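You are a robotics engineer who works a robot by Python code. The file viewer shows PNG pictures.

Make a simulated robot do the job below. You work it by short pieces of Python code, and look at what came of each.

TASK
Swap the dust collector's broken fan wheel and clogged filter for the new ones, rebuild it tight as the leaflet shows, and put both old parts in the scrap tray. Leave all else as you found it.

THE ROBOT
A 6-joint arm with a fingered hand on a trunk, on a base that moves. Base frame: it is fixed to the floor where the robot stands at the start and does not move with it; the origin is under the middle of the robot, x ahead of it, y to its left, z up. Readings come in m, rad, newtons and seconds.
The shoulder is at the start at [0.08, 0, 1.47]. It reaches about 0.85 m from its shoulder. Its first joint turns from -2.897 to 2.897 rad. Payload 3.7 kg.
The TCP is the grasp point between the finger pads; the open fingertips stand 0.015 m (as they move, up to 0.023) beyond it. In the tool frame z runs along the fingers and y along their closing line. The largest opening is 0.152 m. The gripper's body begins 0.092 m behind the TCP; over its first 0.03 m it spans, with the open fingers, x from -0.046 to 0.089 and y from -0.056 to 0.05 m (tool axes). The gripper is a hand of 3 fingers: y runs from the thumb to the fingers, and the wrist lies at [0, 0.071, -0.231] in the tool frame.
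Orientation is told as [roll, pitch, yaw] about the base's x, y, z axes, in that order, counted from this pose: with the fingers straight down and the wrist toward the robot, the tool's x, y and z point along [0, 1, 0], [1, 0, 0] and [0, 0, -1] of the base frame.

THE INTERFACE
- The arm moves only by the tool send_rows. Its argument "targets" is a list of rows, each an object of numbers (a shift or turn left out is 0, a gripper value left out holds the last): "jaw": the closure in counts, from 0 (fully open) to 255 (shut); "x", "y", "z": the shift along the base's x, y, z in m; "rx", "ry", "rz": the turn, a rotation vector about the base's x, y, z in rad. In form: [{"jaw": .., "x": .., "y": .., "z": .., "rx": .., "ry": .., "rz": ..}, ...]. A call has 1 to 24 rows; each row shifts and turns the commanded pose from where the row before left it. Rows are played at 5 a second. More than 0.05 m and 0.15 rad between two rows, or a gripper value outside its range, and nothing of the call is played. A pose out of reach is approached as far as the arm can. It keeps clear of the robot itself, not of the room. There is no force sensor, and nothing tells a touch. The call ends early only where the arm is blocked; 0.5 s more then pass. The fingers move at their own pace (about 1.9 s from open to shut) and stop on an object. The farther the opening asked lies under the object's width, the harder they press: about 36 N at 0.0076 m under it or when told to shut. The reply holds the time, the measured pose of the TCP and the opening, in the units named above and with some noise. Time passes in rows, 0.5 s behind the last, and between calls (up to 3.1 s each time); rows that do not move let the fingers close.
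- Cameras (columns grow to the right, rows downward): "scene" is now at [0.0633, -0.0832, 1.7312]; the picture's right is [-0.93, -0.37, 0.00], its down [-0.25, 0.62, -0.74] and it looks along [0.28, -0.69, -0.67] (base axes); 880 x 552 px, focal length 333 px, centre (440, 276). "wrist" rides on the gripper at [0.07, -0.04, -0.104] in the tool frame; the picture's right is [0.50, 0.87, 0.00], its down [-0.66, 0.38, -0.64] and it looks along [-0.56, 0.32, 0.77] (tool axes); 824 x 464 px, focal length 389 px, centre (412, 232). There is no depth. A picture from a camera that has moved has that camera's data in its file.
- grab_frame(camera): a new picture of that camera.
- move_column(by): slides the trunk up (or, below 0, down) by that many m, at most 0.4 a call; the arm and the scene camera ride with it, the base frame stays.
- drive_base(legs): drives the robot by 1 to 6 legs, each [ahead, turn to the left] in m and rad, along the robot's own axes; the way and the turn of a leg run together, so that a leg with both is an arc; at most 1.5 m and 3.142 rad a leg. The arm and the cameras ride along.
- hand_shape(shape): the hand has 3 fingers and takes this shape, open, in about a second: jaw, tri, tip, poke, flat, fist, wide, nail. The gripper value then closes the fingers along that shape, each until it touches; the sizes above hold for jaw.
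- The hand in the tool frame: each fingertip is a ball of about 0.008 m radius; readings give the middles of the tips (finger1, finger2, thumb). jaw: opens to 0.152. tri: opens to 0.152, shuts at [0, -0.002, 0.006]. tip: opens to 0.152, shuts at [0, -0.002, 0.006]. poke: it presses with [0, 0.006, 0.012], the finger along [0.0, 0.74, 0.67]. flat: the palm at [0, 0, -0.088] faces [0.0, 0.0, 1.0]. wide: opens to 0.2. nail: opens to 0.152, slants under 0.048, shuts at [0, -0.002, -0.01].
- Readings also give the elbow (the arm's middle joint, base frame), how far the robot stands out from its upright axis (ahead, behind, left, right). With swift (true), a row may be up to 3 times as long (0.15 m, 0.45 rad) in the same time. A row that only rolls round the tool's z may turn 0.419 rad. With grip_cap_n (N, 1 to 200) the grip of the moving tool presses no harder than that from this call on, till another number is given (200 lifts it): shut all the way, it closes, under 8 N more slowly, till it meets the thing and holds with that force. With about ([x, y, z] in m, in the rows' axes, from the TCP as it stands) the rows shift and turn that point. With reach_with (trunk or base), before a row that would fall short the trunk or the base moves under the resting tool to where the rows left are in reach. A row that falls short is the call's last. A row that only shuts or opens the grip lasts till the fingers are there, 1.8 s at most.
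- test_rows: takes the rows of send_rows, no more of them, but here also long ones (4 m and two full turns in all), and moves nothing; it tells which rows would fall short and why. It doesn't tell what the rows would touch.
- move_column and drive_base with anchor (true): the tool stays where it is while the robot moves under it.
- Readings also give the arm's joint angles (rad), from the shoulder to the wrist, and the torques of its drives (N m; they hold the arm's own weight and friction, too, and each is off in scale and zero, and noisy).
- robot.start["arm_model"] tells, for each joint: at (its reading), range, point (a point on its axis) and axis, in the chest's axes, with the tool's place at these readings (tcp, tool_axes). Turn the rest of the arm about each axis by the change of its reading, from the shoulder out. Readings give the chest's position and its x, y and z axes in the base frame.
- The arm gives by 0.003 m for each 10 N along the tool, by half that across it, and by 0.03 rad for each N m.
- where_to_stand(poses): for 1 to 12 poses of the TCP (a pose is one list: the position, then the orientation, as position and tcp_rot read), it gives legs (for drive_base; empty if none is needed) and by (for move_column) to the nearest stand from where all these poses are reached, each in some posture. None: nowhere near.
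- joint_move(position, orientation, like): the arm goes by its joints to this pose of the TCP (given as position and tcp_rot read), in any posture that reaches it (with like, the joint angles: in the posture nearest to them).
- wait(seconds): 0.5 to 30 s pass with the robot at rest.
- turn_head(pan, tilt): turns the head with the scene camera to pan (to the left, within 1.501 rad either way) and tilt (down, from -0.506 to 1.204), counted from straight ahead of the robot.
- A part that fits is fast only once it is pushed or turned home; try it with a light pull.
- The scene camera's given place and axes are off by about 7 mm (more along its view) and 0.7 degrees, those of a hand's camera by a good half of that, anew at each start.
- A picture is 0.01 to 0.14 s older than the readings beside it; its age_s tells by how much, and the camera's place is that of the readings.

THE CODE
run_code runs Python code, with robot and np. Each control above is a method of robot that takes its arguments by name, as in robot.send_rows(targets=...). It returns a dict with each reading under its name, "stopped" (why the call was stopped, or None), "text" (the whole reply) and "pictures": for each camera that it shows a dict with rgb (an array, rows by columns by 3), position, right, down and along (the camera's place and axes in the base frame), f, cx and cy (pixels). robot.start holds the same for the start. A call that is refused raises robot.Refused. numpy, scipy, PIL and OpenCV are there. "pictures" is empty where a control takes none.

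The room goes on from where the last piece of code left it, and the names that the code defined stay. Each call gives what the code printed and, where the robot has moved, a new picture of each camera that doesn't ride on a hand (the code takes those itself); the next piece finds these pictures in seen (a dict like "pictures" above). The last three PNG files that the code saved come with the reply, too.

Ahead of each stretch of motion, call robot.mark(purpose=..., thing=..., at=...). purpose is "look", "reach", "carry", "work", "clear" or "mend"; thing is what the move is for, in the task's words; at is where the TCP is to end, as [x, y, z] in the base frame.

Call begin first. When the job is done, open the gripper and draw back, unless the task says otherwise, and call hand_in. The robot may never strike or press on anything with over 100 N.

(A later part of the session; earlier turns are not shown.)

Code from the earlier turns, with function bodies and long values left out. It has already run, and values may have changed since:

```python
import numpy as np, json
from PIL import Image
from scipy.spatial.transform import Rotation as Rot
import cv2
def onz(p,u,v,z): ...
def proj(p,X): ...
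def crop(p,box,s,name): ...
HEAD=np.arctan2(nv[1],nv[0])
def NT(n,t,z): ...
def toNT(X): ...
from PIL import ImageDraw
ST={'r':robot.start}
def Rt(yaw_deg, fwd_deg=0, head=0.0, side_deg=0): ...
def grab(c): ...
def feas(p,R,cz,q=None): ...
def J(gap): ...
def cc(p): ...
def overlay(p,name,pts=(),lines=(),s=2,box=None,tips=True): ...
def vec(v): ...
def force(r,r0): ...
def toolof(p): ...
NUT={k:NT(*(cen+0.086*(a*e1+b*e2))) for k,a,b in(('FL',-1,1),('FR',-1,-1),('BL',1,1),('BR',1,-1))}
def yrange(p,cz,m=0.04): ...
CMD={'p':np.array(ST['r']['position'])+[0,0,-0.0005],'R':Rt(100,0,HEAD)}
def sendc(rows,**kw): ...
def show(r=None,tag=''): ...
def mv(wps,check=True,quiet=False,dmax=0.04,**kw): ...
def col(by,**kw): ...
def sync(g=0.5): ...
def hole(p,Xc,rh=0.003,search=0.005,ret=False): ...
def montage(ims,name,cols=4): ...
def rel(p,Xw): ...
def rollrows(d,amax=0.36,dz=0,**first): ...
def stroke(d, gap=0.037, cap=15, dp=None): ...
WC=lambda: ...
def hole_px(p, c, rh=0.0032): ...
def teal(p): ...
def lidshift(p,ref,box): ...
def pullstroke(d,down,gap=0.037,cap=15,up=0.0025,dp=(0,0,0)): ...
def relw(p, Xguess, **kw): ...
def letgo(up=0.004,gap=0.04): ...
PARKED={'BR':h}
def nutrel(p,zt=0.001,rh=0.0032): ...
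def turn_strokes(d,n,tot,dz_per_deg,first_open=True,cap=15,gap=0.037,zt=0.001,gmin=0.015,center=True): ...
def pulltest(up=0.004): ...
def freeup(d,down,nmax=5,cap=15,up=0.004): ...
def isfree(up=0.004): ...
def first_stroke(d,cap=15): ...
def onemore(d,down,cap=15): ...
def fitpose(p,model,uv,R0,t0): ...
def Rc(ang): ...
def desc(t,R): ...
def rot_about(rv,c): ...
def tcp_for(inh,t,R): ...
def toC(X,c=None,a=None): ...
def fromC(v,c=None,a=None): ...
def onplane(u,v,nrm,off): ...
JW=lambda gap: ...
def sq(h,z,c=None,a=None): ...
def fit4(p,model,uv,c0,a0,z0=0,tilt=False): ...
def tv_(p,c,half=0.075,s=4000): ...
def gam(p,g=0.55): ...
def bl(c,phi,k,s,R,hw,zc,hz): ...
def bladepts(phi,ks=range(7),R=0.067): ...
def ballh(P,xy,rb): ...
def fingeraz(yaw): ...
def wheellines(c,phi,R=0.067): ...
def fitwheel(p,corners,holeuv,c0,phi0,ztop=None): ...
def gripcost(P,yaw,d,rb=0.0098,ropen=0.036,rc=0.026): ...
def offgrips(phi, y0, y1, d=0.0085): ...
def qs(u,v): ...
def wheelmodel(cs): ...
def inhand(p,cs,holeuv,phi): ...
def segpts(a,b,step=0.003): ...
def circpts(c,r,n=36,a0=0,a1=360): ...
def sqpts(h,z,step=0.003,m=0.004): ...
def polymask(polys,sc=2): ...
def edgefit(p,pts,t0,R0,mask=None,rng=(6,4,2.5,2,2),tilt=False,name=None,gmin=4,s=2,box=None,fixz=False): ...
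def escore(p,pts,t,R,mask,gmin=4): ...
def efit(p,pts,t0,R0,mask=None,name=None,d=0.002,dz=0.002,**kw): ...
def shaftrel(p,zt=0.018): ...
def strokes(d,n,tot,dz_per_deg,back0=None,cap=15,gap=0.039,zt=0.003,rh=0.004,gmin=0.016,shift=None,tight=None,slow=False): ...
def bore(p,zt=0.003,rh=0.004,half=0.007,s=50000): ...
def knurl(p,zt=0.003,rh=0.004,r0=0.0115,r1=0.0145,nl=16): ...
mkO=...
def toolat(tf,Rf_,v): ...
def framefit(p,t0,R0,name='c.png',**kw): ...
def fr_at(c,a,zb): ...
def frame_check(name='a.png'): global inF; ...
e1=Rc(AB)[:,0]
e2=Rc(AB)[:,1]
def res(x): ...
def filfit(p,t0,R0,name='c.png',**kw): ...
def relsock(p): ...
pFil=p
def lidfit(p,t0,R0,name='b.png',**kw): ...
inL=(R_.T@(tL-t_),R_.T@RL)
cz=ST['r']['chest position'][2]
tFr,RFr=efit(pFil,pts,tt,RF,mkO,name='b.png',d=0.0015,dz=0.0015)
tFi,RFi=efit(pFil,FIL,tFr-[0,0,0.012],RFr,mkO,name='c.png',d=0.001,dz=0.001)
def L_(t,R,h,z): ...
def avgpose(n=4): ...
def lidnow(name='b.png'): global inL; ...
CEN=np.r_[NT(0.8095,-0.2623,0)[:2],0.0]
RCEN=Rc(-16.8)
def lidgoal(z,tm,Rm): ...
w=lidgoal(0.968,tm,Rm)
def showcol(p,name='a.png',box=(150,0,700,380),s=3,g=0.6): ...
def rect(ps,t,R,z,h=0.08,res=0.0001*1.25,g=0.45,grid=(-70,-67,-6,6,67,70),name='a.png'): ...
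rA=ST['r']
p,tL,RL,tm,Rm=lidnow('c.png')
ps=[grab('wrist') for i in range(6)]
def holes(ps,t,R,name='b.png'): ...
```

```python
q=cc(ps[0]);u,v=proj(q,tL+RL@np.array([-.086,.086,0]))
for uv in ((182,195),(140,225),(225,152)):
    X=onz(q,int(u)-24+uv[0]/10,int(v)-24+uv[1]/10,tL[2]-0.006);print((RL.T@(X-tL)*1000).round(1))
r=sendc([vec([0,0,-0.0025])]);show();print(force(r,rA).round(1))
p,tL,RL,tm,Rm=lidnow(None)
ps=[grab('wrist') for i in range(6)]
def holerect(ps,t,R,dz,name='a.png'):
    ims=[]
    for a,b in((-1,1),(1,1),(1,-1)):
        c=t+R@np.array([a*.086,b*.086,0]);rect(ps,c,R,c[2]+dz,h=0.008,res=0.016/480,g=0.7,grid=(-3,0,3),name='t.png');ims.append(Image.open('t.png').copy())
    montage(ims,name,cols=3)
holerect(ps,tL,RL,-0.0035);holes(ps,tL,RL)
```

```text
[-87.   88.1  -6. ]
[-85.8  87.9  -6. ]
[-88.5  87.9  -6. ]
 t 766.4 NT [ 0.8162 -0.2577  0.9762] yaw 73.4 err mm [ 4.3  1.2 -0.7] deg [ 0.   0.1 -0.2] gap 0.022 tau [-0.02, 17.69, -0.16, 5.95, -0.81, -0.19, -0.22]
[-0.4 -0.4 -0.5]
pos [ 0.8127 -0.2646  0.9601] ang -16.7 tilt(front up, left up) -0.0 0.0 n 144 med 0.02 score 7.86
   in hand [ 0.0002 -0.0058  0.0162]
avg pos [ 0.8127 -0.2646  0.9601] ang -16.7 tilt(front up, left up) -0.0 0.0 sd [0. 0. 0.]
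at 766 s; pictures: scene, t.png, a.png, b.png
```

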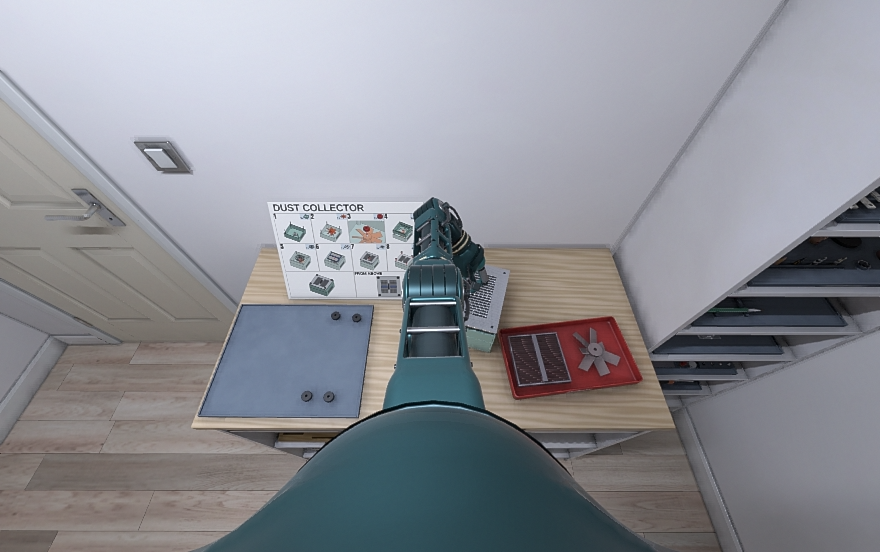

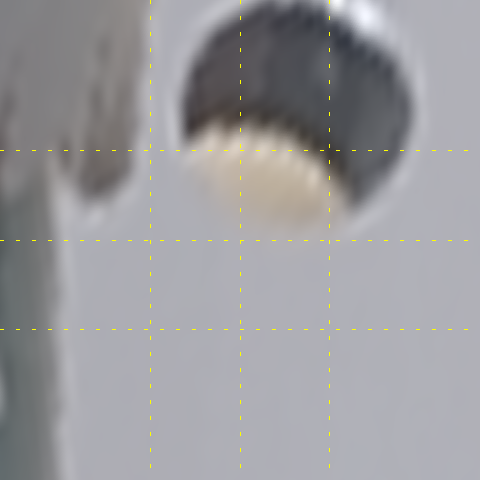

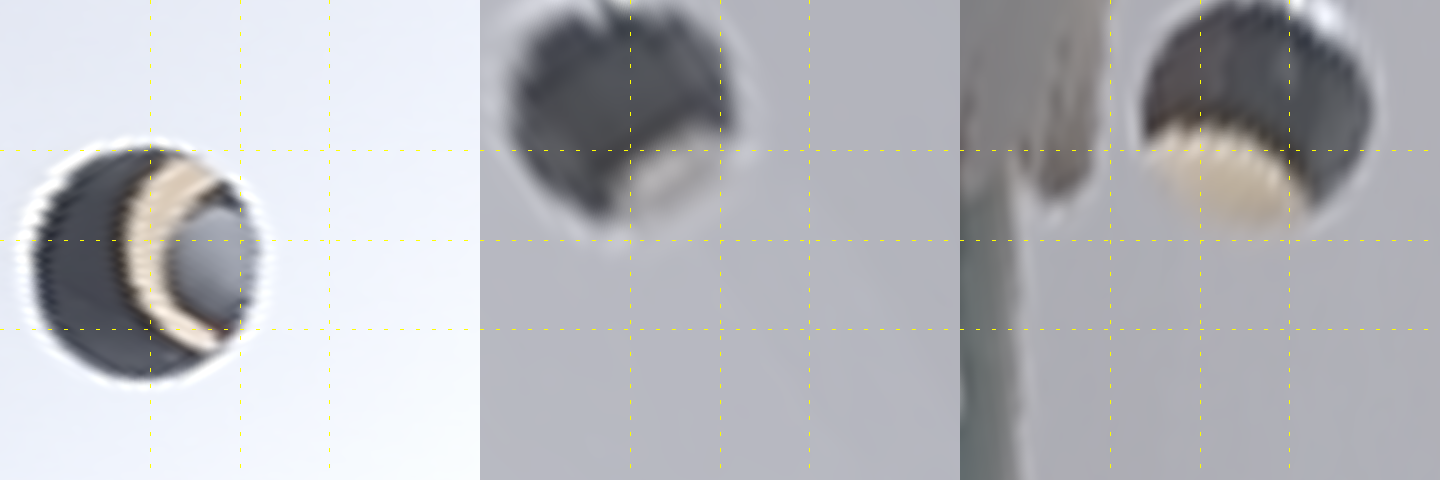

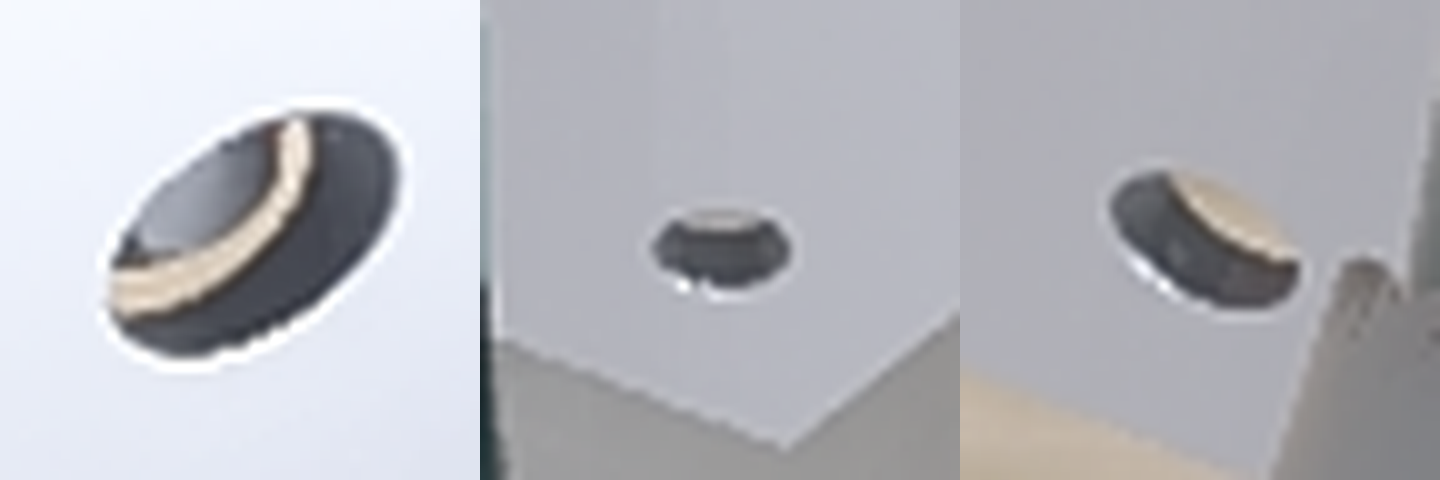

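```python
r=sendc([vec(-0.0004*e1+[0,0,-0.002]),vec([0,0,-0.002]),vec([0,0,-0.002])]);show();F=force(r,rA);print(F.round(1))
p,tL,RL,tm,Rm=lidnow(None)
ps=[grab('wrist') for i in range(3)];holes(ps,tL,RL)
```

```text
t 767.2 NT [ 0.8153 -0.2575  0.9713] yaw 73.4 err mm [3.8 1.2 0.4] deg [ 0.   0.1 -0.2] gap 0.022 tau [0.1, 18.47, -0.31, 5.72, -0.77, -0.18, -0.17]
[-0.1 -0.4 -0.5]
pos [ 0.8113 -0.2648  0.9541] ang -16.9 tilt(front up, left up) 0.3 -0.0 n 142 med 0.03 score 7.50
   in hand [ 0.0003 -0.0057  0.0162]
avg pos [ 0.8113 -0.2648  0.9541] ang -16.9 tilt(front up, left up) 0.3 -0.0 sd [0. 0. 0.]
at 767 s; pictures: scene, b.png
```

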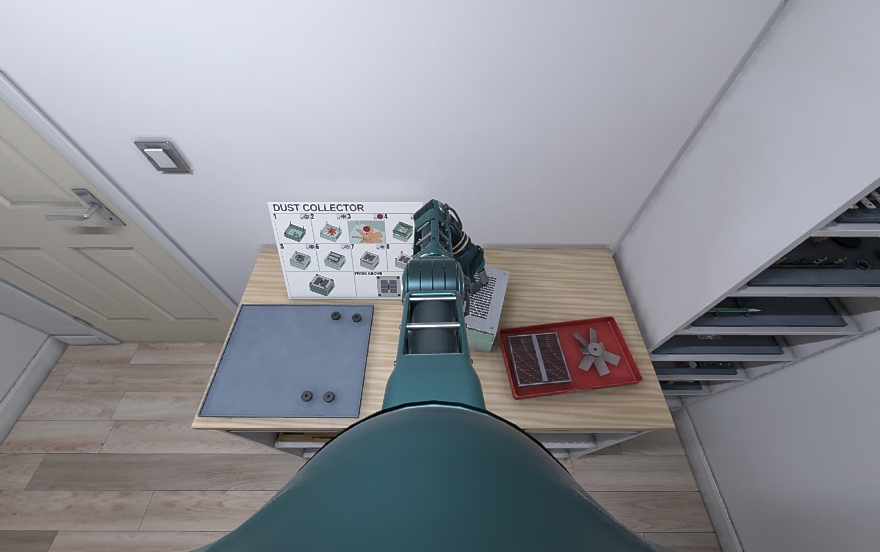

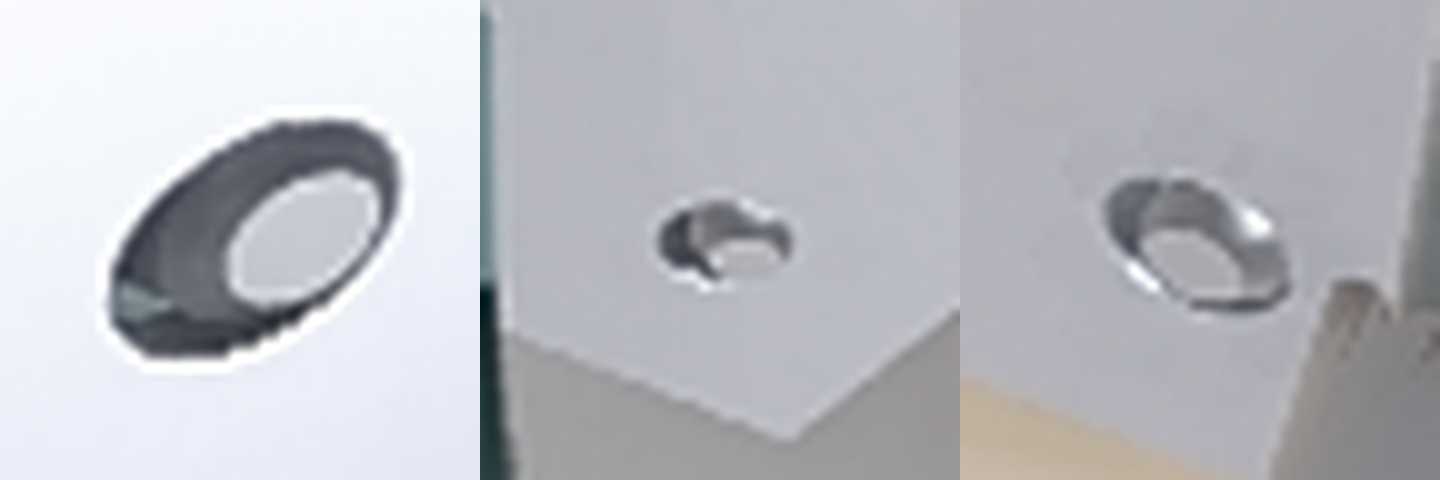

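```python
r=sendc([vec(0.0003*e2+[0,0,-0.003]),vec([0,0,-0.003]),vec([0,0,-0.002])]);show();F=force(r,rA);print(F.round(1))
for i in range(3):
    if F[2]<-3 or np.hypot(F[0],F[1])>5: break
    r=sendc([vec([0,0,-0.0025])]);show();F=force(r,rA);print(F.round(1))
p,tL,RL,tm,Rm=lidnow('c.png')
ps=[grab('wrist') for i in range(3)];holes(ps,tL,RL)
```

```text
STOPPED None t: 768.0
position: [0.6939, -0.4977, 0.965]
tcp_rot: [0.036, 0.075, 0.964]
finger_gap: 0.0221
shape: tri
fingertips: [[0.0078, 0.0053, 0.0024], [-0.0077, 0.0048, 0.0023], [-0.0002, -0.0189, 0.0058]]
joint angles: [-0.024, 0.977, 0.0, 0.264, -0.716, -1.567, -1.141]
joint torques: [0.09, 18.5, -0.21, 
Traceback (most recent call last):
  File "code215", line 1, in <module>
    r=sendc([vec(0.0003*e2+[0,0,-0.003]),vec([0,0,-0.003]),vec([0,0,-0.002])]);show();F=force(r,rA);print(F.round(1))
  File "code52", line 12, in sendc
    print('STOPPED',r['stopped'],r['text'][:300]);raise RuntimeError('stopped')
                                                  ^^^^^^^^^^^^^^^^^^^^^^^^^^^^^
RuntimeError: stopped
at 768 s; pictures: scene
```

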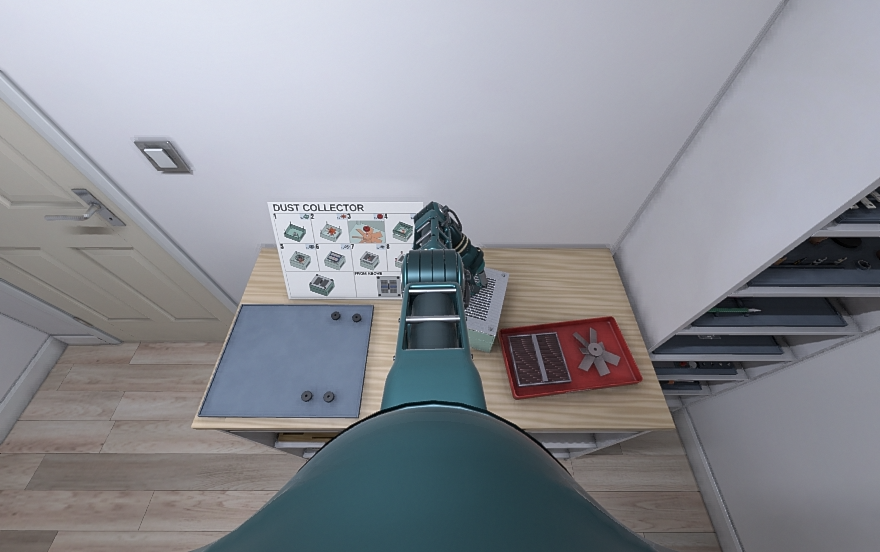

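```python
print(ST['r']['text']);show();print(force(ST['r'],rA).round(1))
p,tL,RL,tm,Rm=lidnow('c.png')
ps=[grab('wrist') for i in range(3)];holes(ps,tL,RL)
```

```text
t: 768.0
position: [0.6939, -0.4977, 0.965]
tcp_rot: [0.036, 0.075, 0.964]
finger_gap: 0.0221
shape: tri
fingertips: [[0.0078, 0.0053, 0.0024], [-0.0077, 0.0048, 0.0023], [-0.0002, -0.0189, 0.0058]]
joint angles: [-0.024, 0.977, 0.0, 0.264, -0.716, -1.567, -1.141]
joint torques: [0.09, 18.5, -0.21, 5.39, -0.91, -0.34, -0.2]
elbow: [0.5234, -0.3616, 1.3097]
out of reach, approached as far as the arm can: row 3 (row 3: the arm is stretched; short by 0.004 m and 0.0 rad)
joints allow a turn about the tool's z of: [0.0, -1.571]
trunk travel left (down, up): [-0.831, 0.009]
robot x, y, heading: [0.1559, -0.253, -0.312]
stands out: [0.67, 0.268, 0.304, 0.304]
chest position: [0.1581, -0.2519, 1.4695]
chest axes: [[0.951, -0.3091, -0.0005], [0.3091, 0.951, 0.0], [0.0005, -0.0001, 1.0]]
head pan, tilt: [0.0, 0.951]
 t 768.0 NT [ 0.8144 -0.2568  0.965 ] yaw 73.4 err mm [2.8 1.7 2.1] deg [ 0.   0.1 -0.2] gap 0.0221 tau [0.09, 18.5, -0.21, 5.39, -0.91, -0.34, -0.2]
[-0.7 -0.8 -0.1]
pos [ 0.8108 -0.2636  0.9494] ang -16.9 tilt(front up, left up) 0.2 0.6 n 139 med 0.05 score 7.61
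   in hand [ 0.0002 -0.0056  0.0162]
avg pos [ 0.8108 -0.2636  0.9494] ang -16.9 tilt(front up, left up) 0.2 0.6 sd [0. 0. 0.]
at 768 s; pictures: c.png, b.png
```

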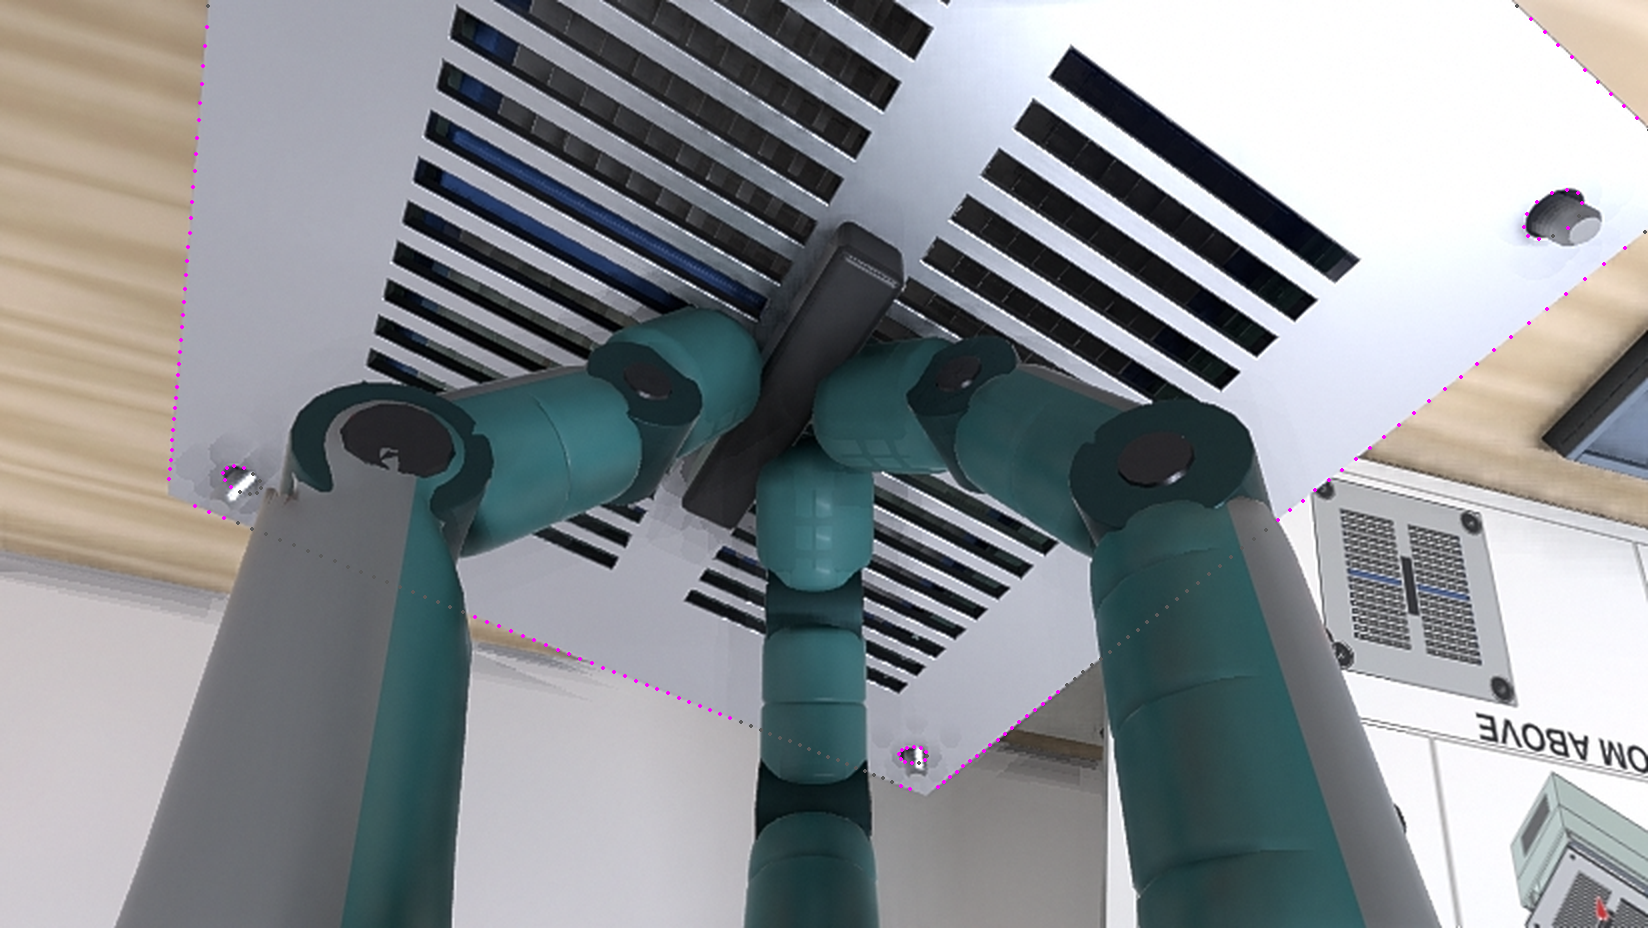

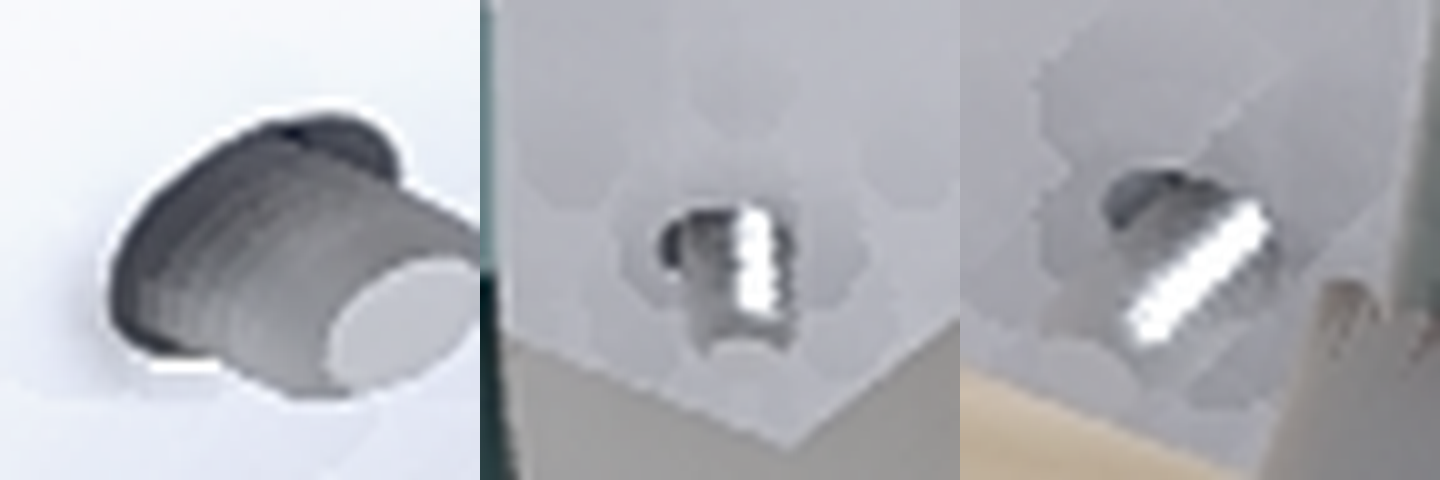

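```python
CMD['p']=CMD['p']+[0,0,0.002]
r=col(-0.005);print(force(r,rA).round(1))
p,tL,RL,tm,Rm=lidnow('c.png')
ps=[grab('wrist') for i in range(3)];holes(ps,tL,RL)
```

```text
col t 768.5 NT [ 0.8136 -0.2572  0.9615] yaw 73.6 err mm [2.  1.3 1.6] deg [-0.1 -0.  -0.1] gap 0.022 tau [1.23, 16.87, -0.32, 5.15, -1.07, -0.15, -0.12]
chest 1.4668
[-0.3 -2.7 -3.3]
pos [ 0.8106 -0.2631  0.9462] ang -16.9 tilt(front up, left up) -0.0 0.5 n 143 med 0.04 score 7.48
   in hand [ 0.0002 -0.0056  0.0162]
avg pos [ 0.8106 -0.2631  0.9462] ang -16.9 tilt(front up, left up) -0.0 0.5 sd [0. 0. 0.]
at 769 s; pictures: scene, c.png, b.png
```

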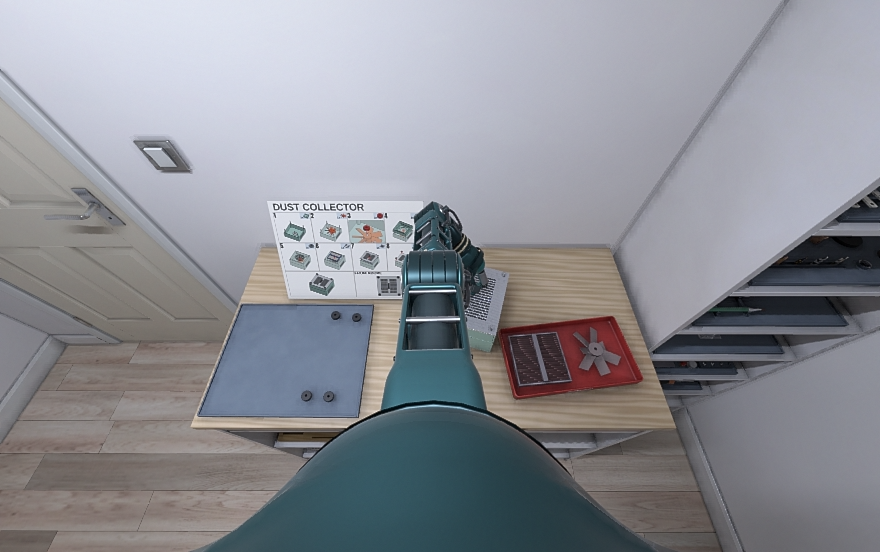

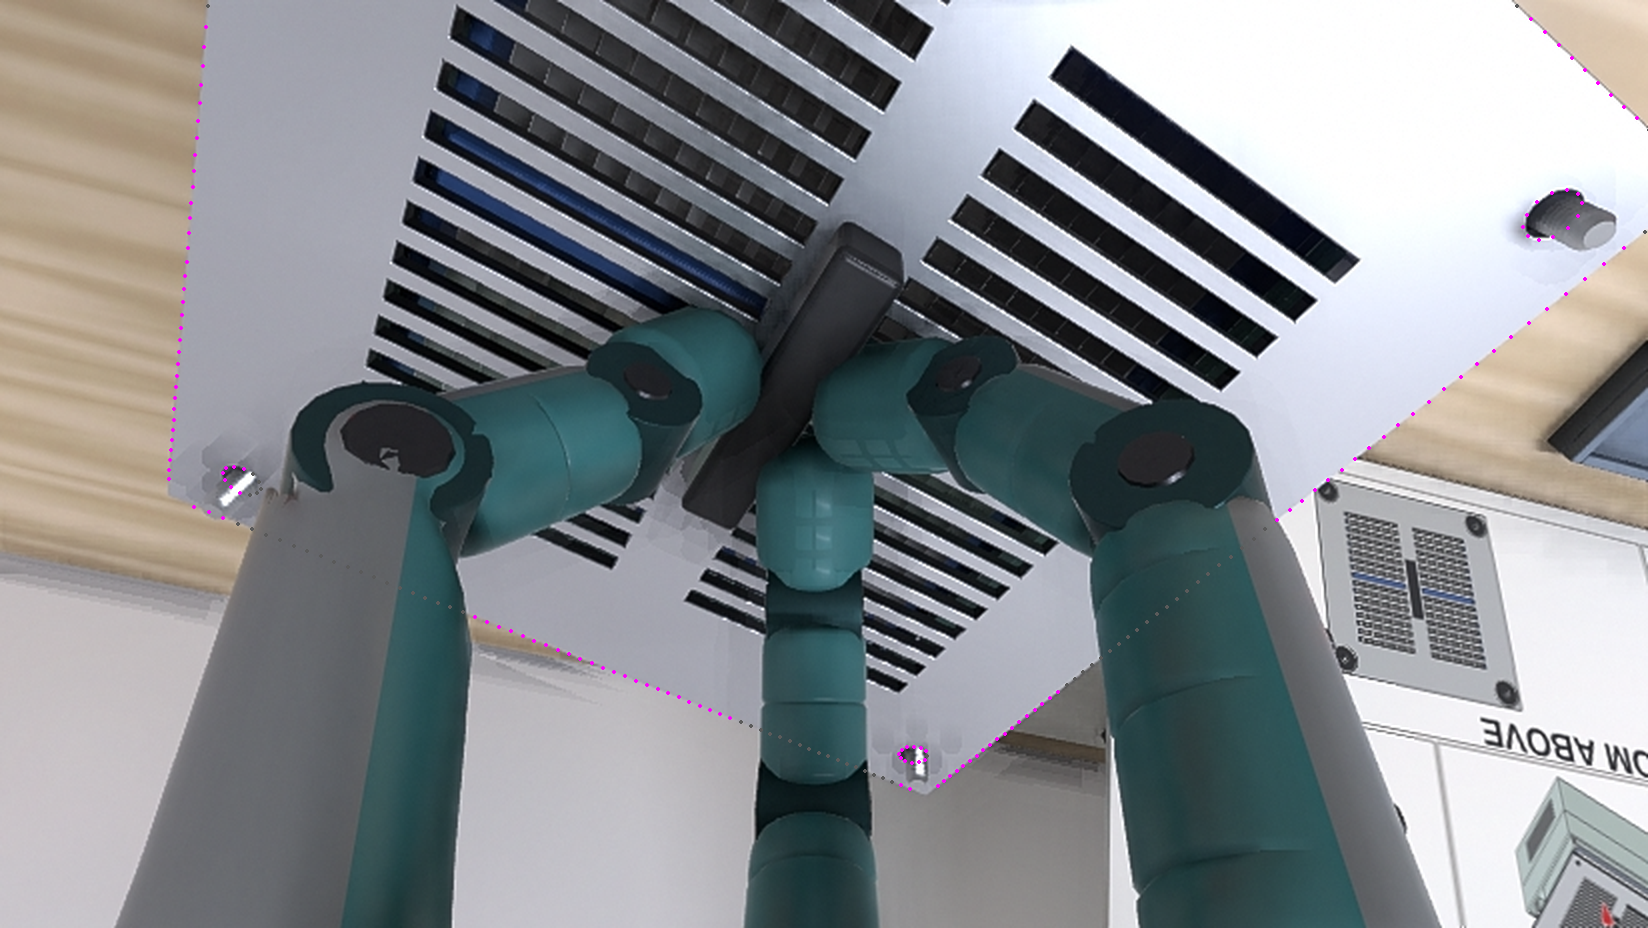

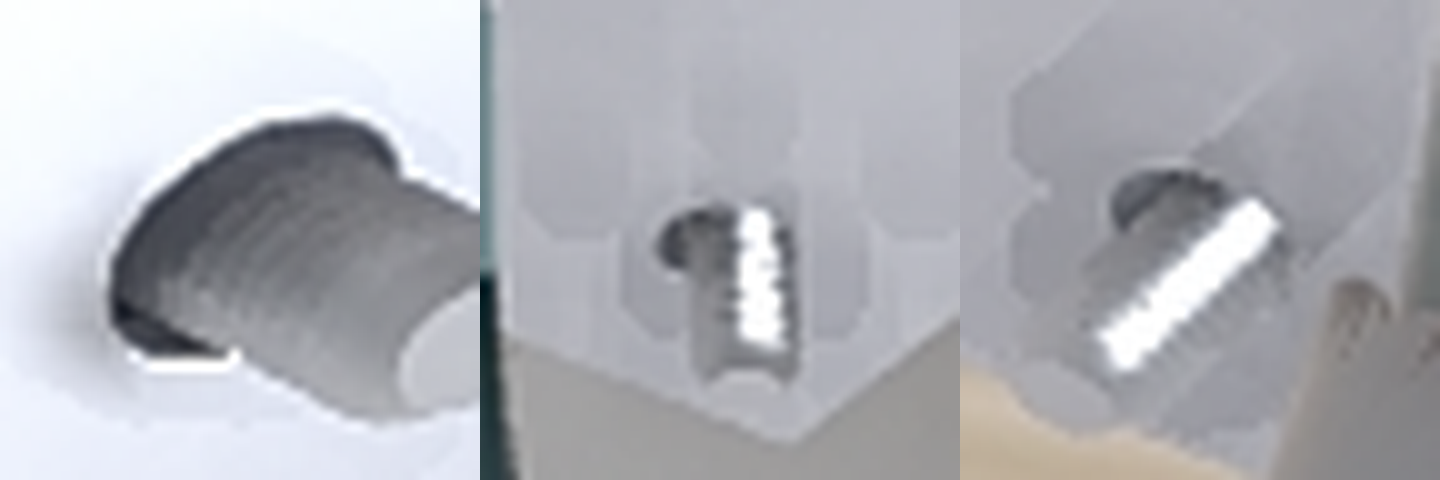

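```python
def rectL(p,t,R,h=0.105,res=0.000175,name='a.png',pts=None,g=0.9):
    q=cc(p);o=np.arange(-h,h,res);Xg,Yg=np.meshgrid(-o,-o,indexing='ij')
    P=np.stack([Xg,Yg,0*Xg],-1)@R.T+t
    uv=proj(q,P.reshape(-1,3)).reshape(len(o),len(o),2).astype(np.float32)-0.5
    im=cv2.remap(p['rgb'],uv[...,0],uv[...,1],cv2.INTER_CUBIC);I=Image.fromarray(im);d=ImageDraw.Draw(I)
    for a,_ in (pts or []): d.point([((h-a[1])/res+i,(h-a[0])/res+j) for i in(0,1) for j in (0,1)],fill=(255,0,255))
    I.save(name);return im,-o
im,o=rectL(p,tL,RL)
g=im.astype(float).mean(2)
def edges(v,o,th):
    s=np.sign(v-th);i=np.where((s[1:]!=s[:-1])&(v[1:]>0)&(v[:-1]>0))[0];return (o[i]*1000).round(1)
for y in (0.045,0.03,-0.03,-0.05):
    j=np.argmin(abs(o-y));print(y,edges(g[:,j-5:j+5].mean(1),o,115))
for x in (-0.048,-0.04,-0.032,0.0):
    j=np.argmin(abs(o-x));print(x,edges(g[j-2:j+2].mean(0),o,115))
cz=1.467
for k in ('FL','FR'): print(k,yrange(PARKED[k]*[1,1,0]+[0,0,0.853],cz),yrange(PARKED[k]*[1,1,0]+[0,0,0.90],cz),yrange(NUT[k]+[0,0,0.003],cz),yrange(NUT[k]+[0,0,0.03],cz),yrange(NUT[k]+[0,0,0.045],cz))
for cz in (1.28,1.33,1.36):
  for k in ('BL','BR'): print(cz,k,yrange(PARKED[k]*[1,1,0]+[0,0,0.853],cz),yrange(PARKED[k]*[1,1,0]+[0,0,0.90],cz),yrange(NUT[k]+[0,0,0.003],cz),yrange(NUT[k]+[0,0,0.03],cz),yrange(NUT[k]+[0,0,0.045],cz))
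```

```text
0.045 [ 96.6  45.7  42.4  38.   34.3  29.9  26.3  21.9  18.2  13.8  10.2   5.8   4.7 -26.2 -29.7 -34.3 -37.8 -42.3 -45.8 -50.2 -53.7 -58.3 -61.8 -66.3 -94.5]
0.03 [ 66.3  41.   39.4  18.9  18.2  13.7  10.3 -26.2 -29.7 -34.3 -37.8 -42.3 -45.8 -50.4 -53.7 -58.3 -61.8 -66.3 -85.6]
-0.03 [ 68.3   5.6   2.5  -2.4  -5.8 -10.3 -13.8 -18.5 -21.7 -26.6 -29.7 -34.5 -37.6 -42.3 -45.7]
-0.05 [ 35.7  34.3  29.8  26.4  21.7  18.4  13.7  10.2   5.6   2.3  -2.3  -5.8 -10.3 -13.8 -18.4 -21.7 -26.4 -29.7 -34.5 -37.6]
-0.048 [68.1  8.8 -8.9]
-0.04 [68.1  8.8 -8.9]
-0.032 [100.3  83.3   8.8   8.6  -8.9]
0.0 [-68.2]
FL (108, 186, 78) (90, 186, 96) (75, 174, 99) (87, 174, 87) (90, 174, 84)
FR (21, 186, 165) (111, 186, 75) (60, 153, 93) (69, 150, 81) (72, 150, 78)
1.28 BL (90, 186, 96) (105, 186, 81) (102, 168, 66) (99, 168, 69) (99, 165, 66)
1.28 BR (126, 186, 60) (117, 186, 69) (66, 150, 84) (63, 150, 87) (63, 150, 87)
1.33 BL (108, 186, 78) (90, 186, 96) (108, 168, 60) (105, 168, 63) (102, 168, 66)
1.33 BR (144, 186, 42) (129, 186, 57) (72, 150, 78) (69, 150, 81) (66, 150, 84)
1.36 BL (120, 186, 66) (102, 186, 84) (117, 168, 51) (111, 168, 57) (108, 168, 60)
1.36 BR (156, 186, 30) (138, 186, 48) (81, 153, 72) (75, 150, 75) (72, 150, 78)
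at 769 s; pictures: a.png
```

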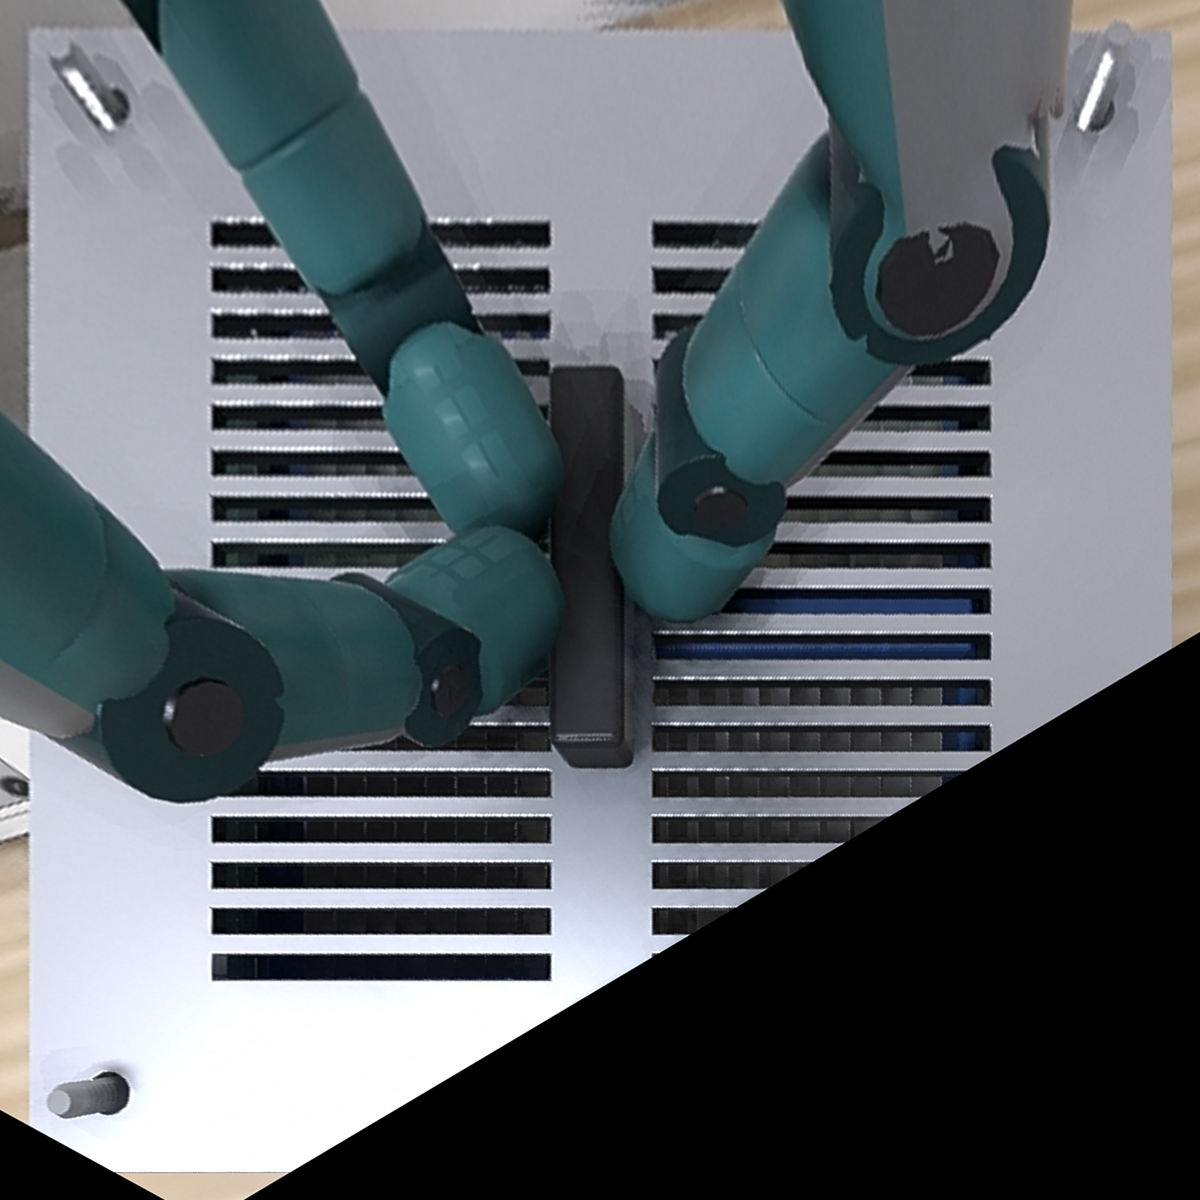

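```python
LID2=sqpts(0.100,0,step=0.002)
for x in np.arange(-0.064,0.0641,0.008):
    for s_ in(-1,1):
        for y in (0.009,0.068): LID2+=segpts([x-0.001,s_*y,0],[x+0.001,s_*y,0],0.002)
        for dx in(-0.00225,0.00225): LID2+=segpts([x+dx,s_*0.014,0],[x+dx,s_*0.064,0],0.016)
robot.mark(purpose='clear',thing='lid',at=list(map(float,CMD['p']+[0,0,0.035])))
r=sendc([dict(jaw=J(0.04))]);show()
if r['finger_gap']<0.03: r=sendc([dict(z=0.002),dict(jaw=J(0.044))]);show()
mv([dict(p=CMD['p']+[0,0,0.012]),dict(p=CMD['p']+NT(-0.004,0,0.034),R=Rt(78,0,HEAD),d=0.015)])
p=grab('wrist');pLid=p
tLs,RLs=efit(p,LID2,tL-[0,0,0.001],Rc(-16.9),mkO,name='a.png',d=0.0015,dz=0.0015,tilt=True)
P=PARKED['FL']*[1,1,0]
robot.mark(purpose='reach',thing='thumb nut',at=list(map(float,P+[0,0,0.8535])))
mv([dict(p=NT(0.68,-0.06,0.99),R=Rt(118,0,HEAD),jaw=J(0.038)),dict(p=NT(0.59,0.10,0.93),R=Rt(152,0,HEAD)),dict(p=P+NT(-0.003,-0.001,0.878),R=Rt(165,0,HEAD),d=0.025)],dmax=0.045)
p=grab('wrist');h,im=hole(p,P+[0,0,0.851],rh=0.0032,search=0.008,ret=True);im.save('c.png');t_,R_=toolof(p);print(toNT(h),(toNT(h-t_)*1000).round(1))
overlay(p,'b.png',pts=[h])
```

```text
t 770.0 NT [ 0.8126 -0.2587  0.9614] yaw 73.5 err mm [ 1.  -0.3  1.5] deg [-0.1  0.1 -0.1] gap 0.0411 tau [-0.21, 15.9, -0.24, 4.59, -0.2, 0.29, -0.13]
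 t 771.1 NT [ 0.8085 -0.2576  0.9942] yaw 77.7 err mm [0.9 0.9 0.3] deg [-0.   0.2 -0.3] gap 0.04 tau [0.49, 15.33, -0.28, 5.57, -0.45, 0.11, -0.19]
pos [ 0.8109 -0.2641  0.9454] ang -16.7 tilt(front up, left up) -0.0 0.1 n 389 med 0.02 score 10.85
 t 774.7 NT [0.5639 0.1488 0.8808] yaw 165.0 err mm [1.5 1.2 2.8] deg [ 0.  -0.1 -0. ] gap 0.0379 tau [0.33, 10.33, -0.3, 5.78, -0.44, 0.3, -0.19]
[0.5632 0.1485 0.851 ] [ -0.3   0.  -28.9]
at 775 s; pictures: scene, a.png, c.png, b.png
```

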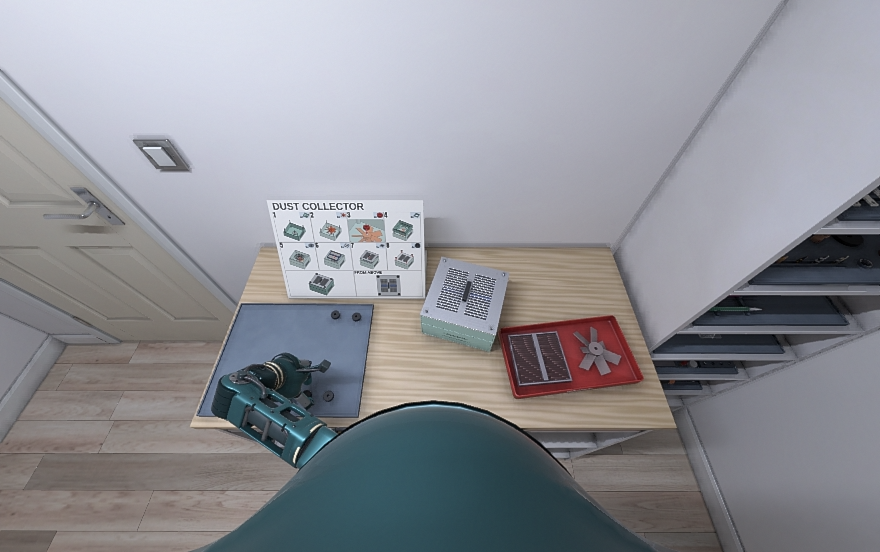

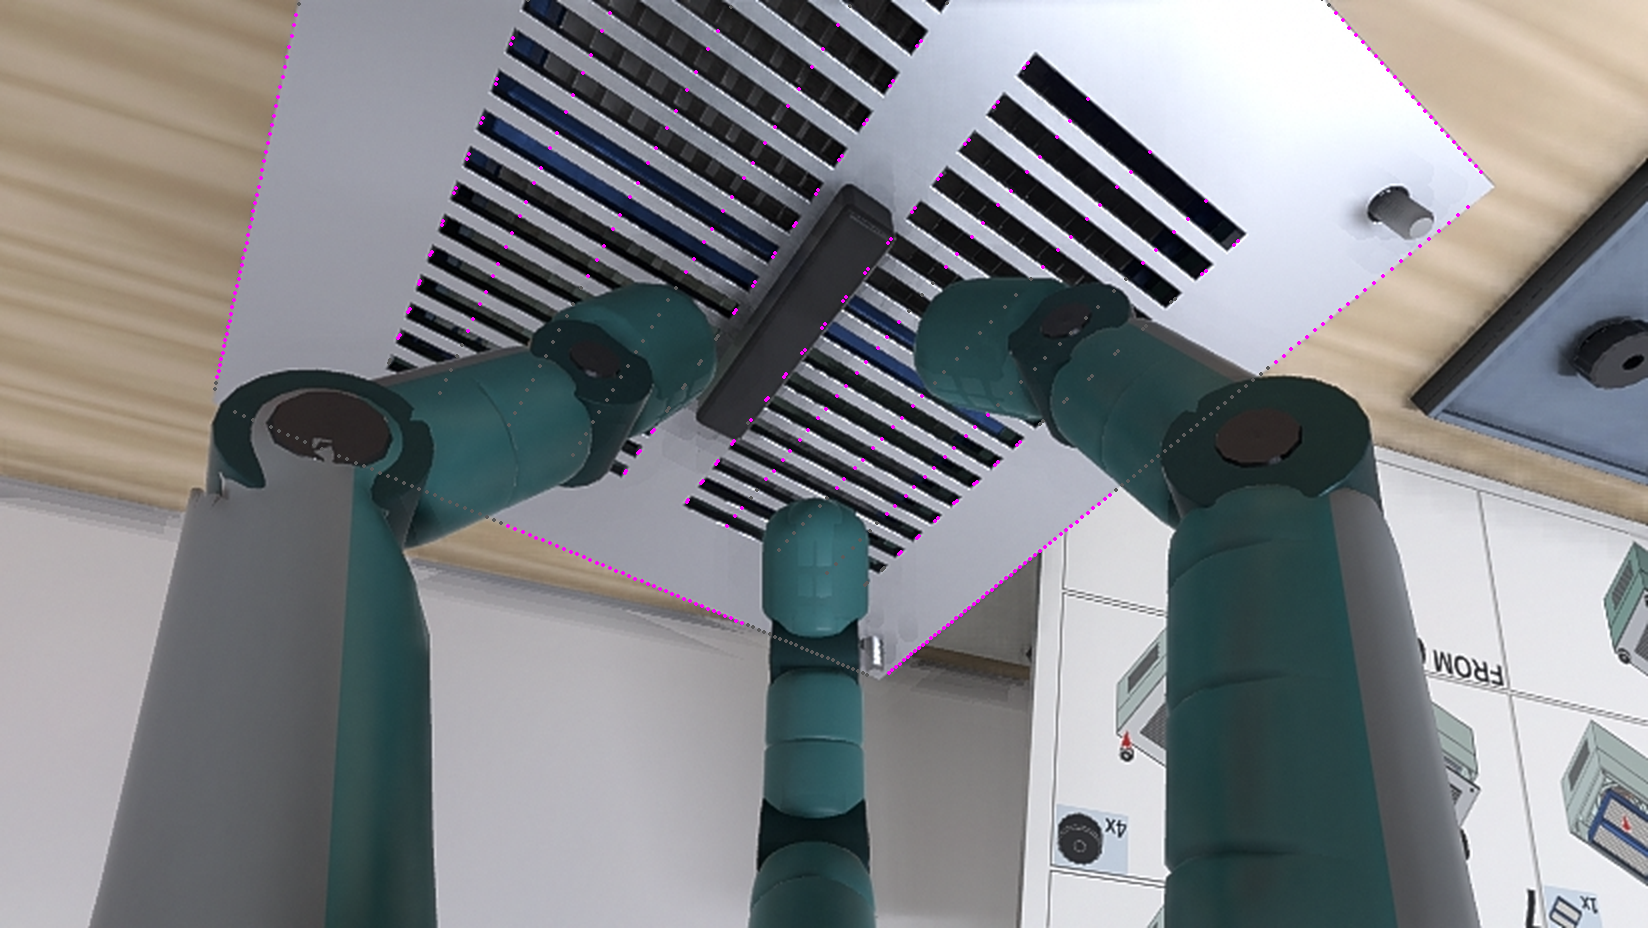

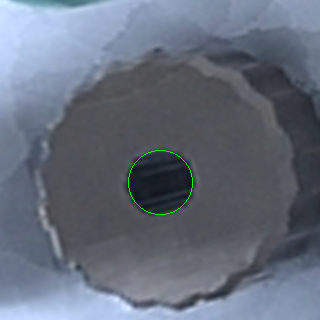

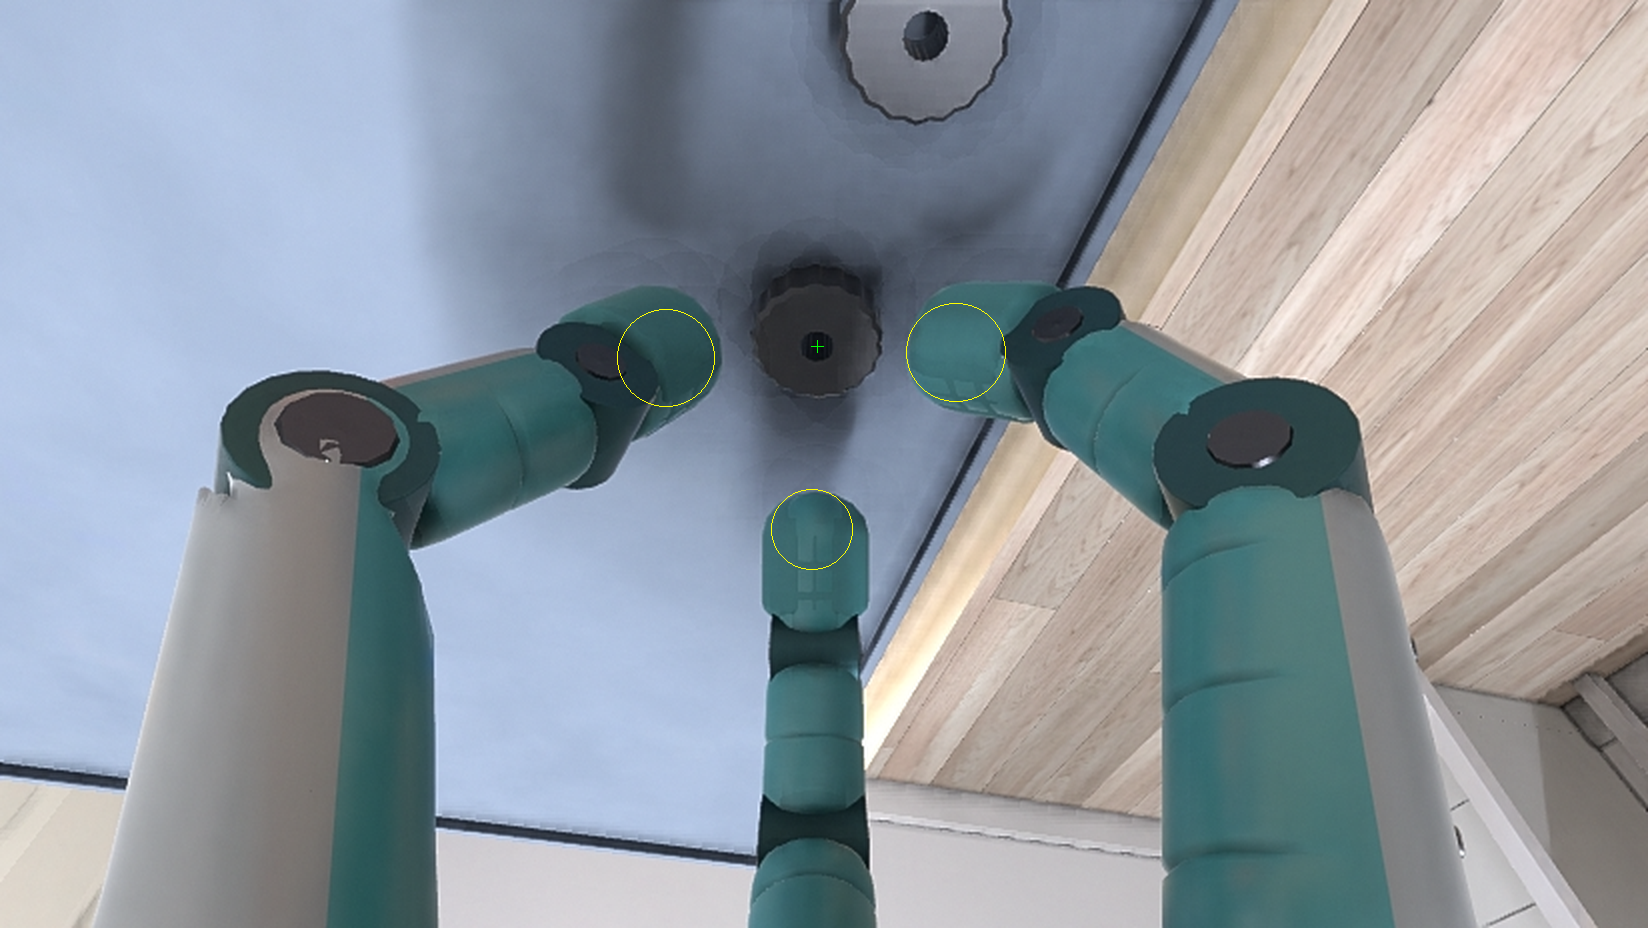

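```python
dz=0.8538-(t_[2]+ST['r']['position'][2])/2
mv([dict(p=CMD['p']+(h-t_)*[1,1,0]+[0,0,dz+0.006],d=0.011),dict(p=CMD['p']+(h-t_)*[1,1,0]+[0,0,dz],d=0.003)])
p=grab('wrist');d,h2=nutrel(p,0.003);print((toNT(d)*1000).round(1))
r=sendc([dict(jaw=255)],grip_cap_n=12);show();print(r['fingertips'])
p=grab('wrist');d,h2=nutrel(p,0.003);print((toNT(d)*1000).round(1));crop(p,(300,110,520,310),4,'a.png')
```

```text
t 775.9 NT [0.5634 0.1479 0.8541] yaw 164.9 err mm [1.2 0.3 2.7] deg [ 0.  -0.1 -0.1] gap 0.0379 tau [-0.02, 10.63, -0.48, 5.32, -0.53, 0.28, -0.16]
[ 0.1  1.4 -3. ]
 t 777.2 NT [0.5635 0.1479 0.8537] yaw 164.9 err mm [1.3 0.3 2.3] deg [ 0.  -0.1 -0.1] gap 0.0217 tau [0.07, 10.62, -0.42, 5.18, -0.54, 0.35, -0.13]
[[0.0147, 0.0096, 0.0055], [-0.0155, 0.0092, 0.0051], [0.0005, -0.019, 0.0047]]
[ 0.2  2.4 -3. ]
at 777 s; pictures: scene, a.png
```

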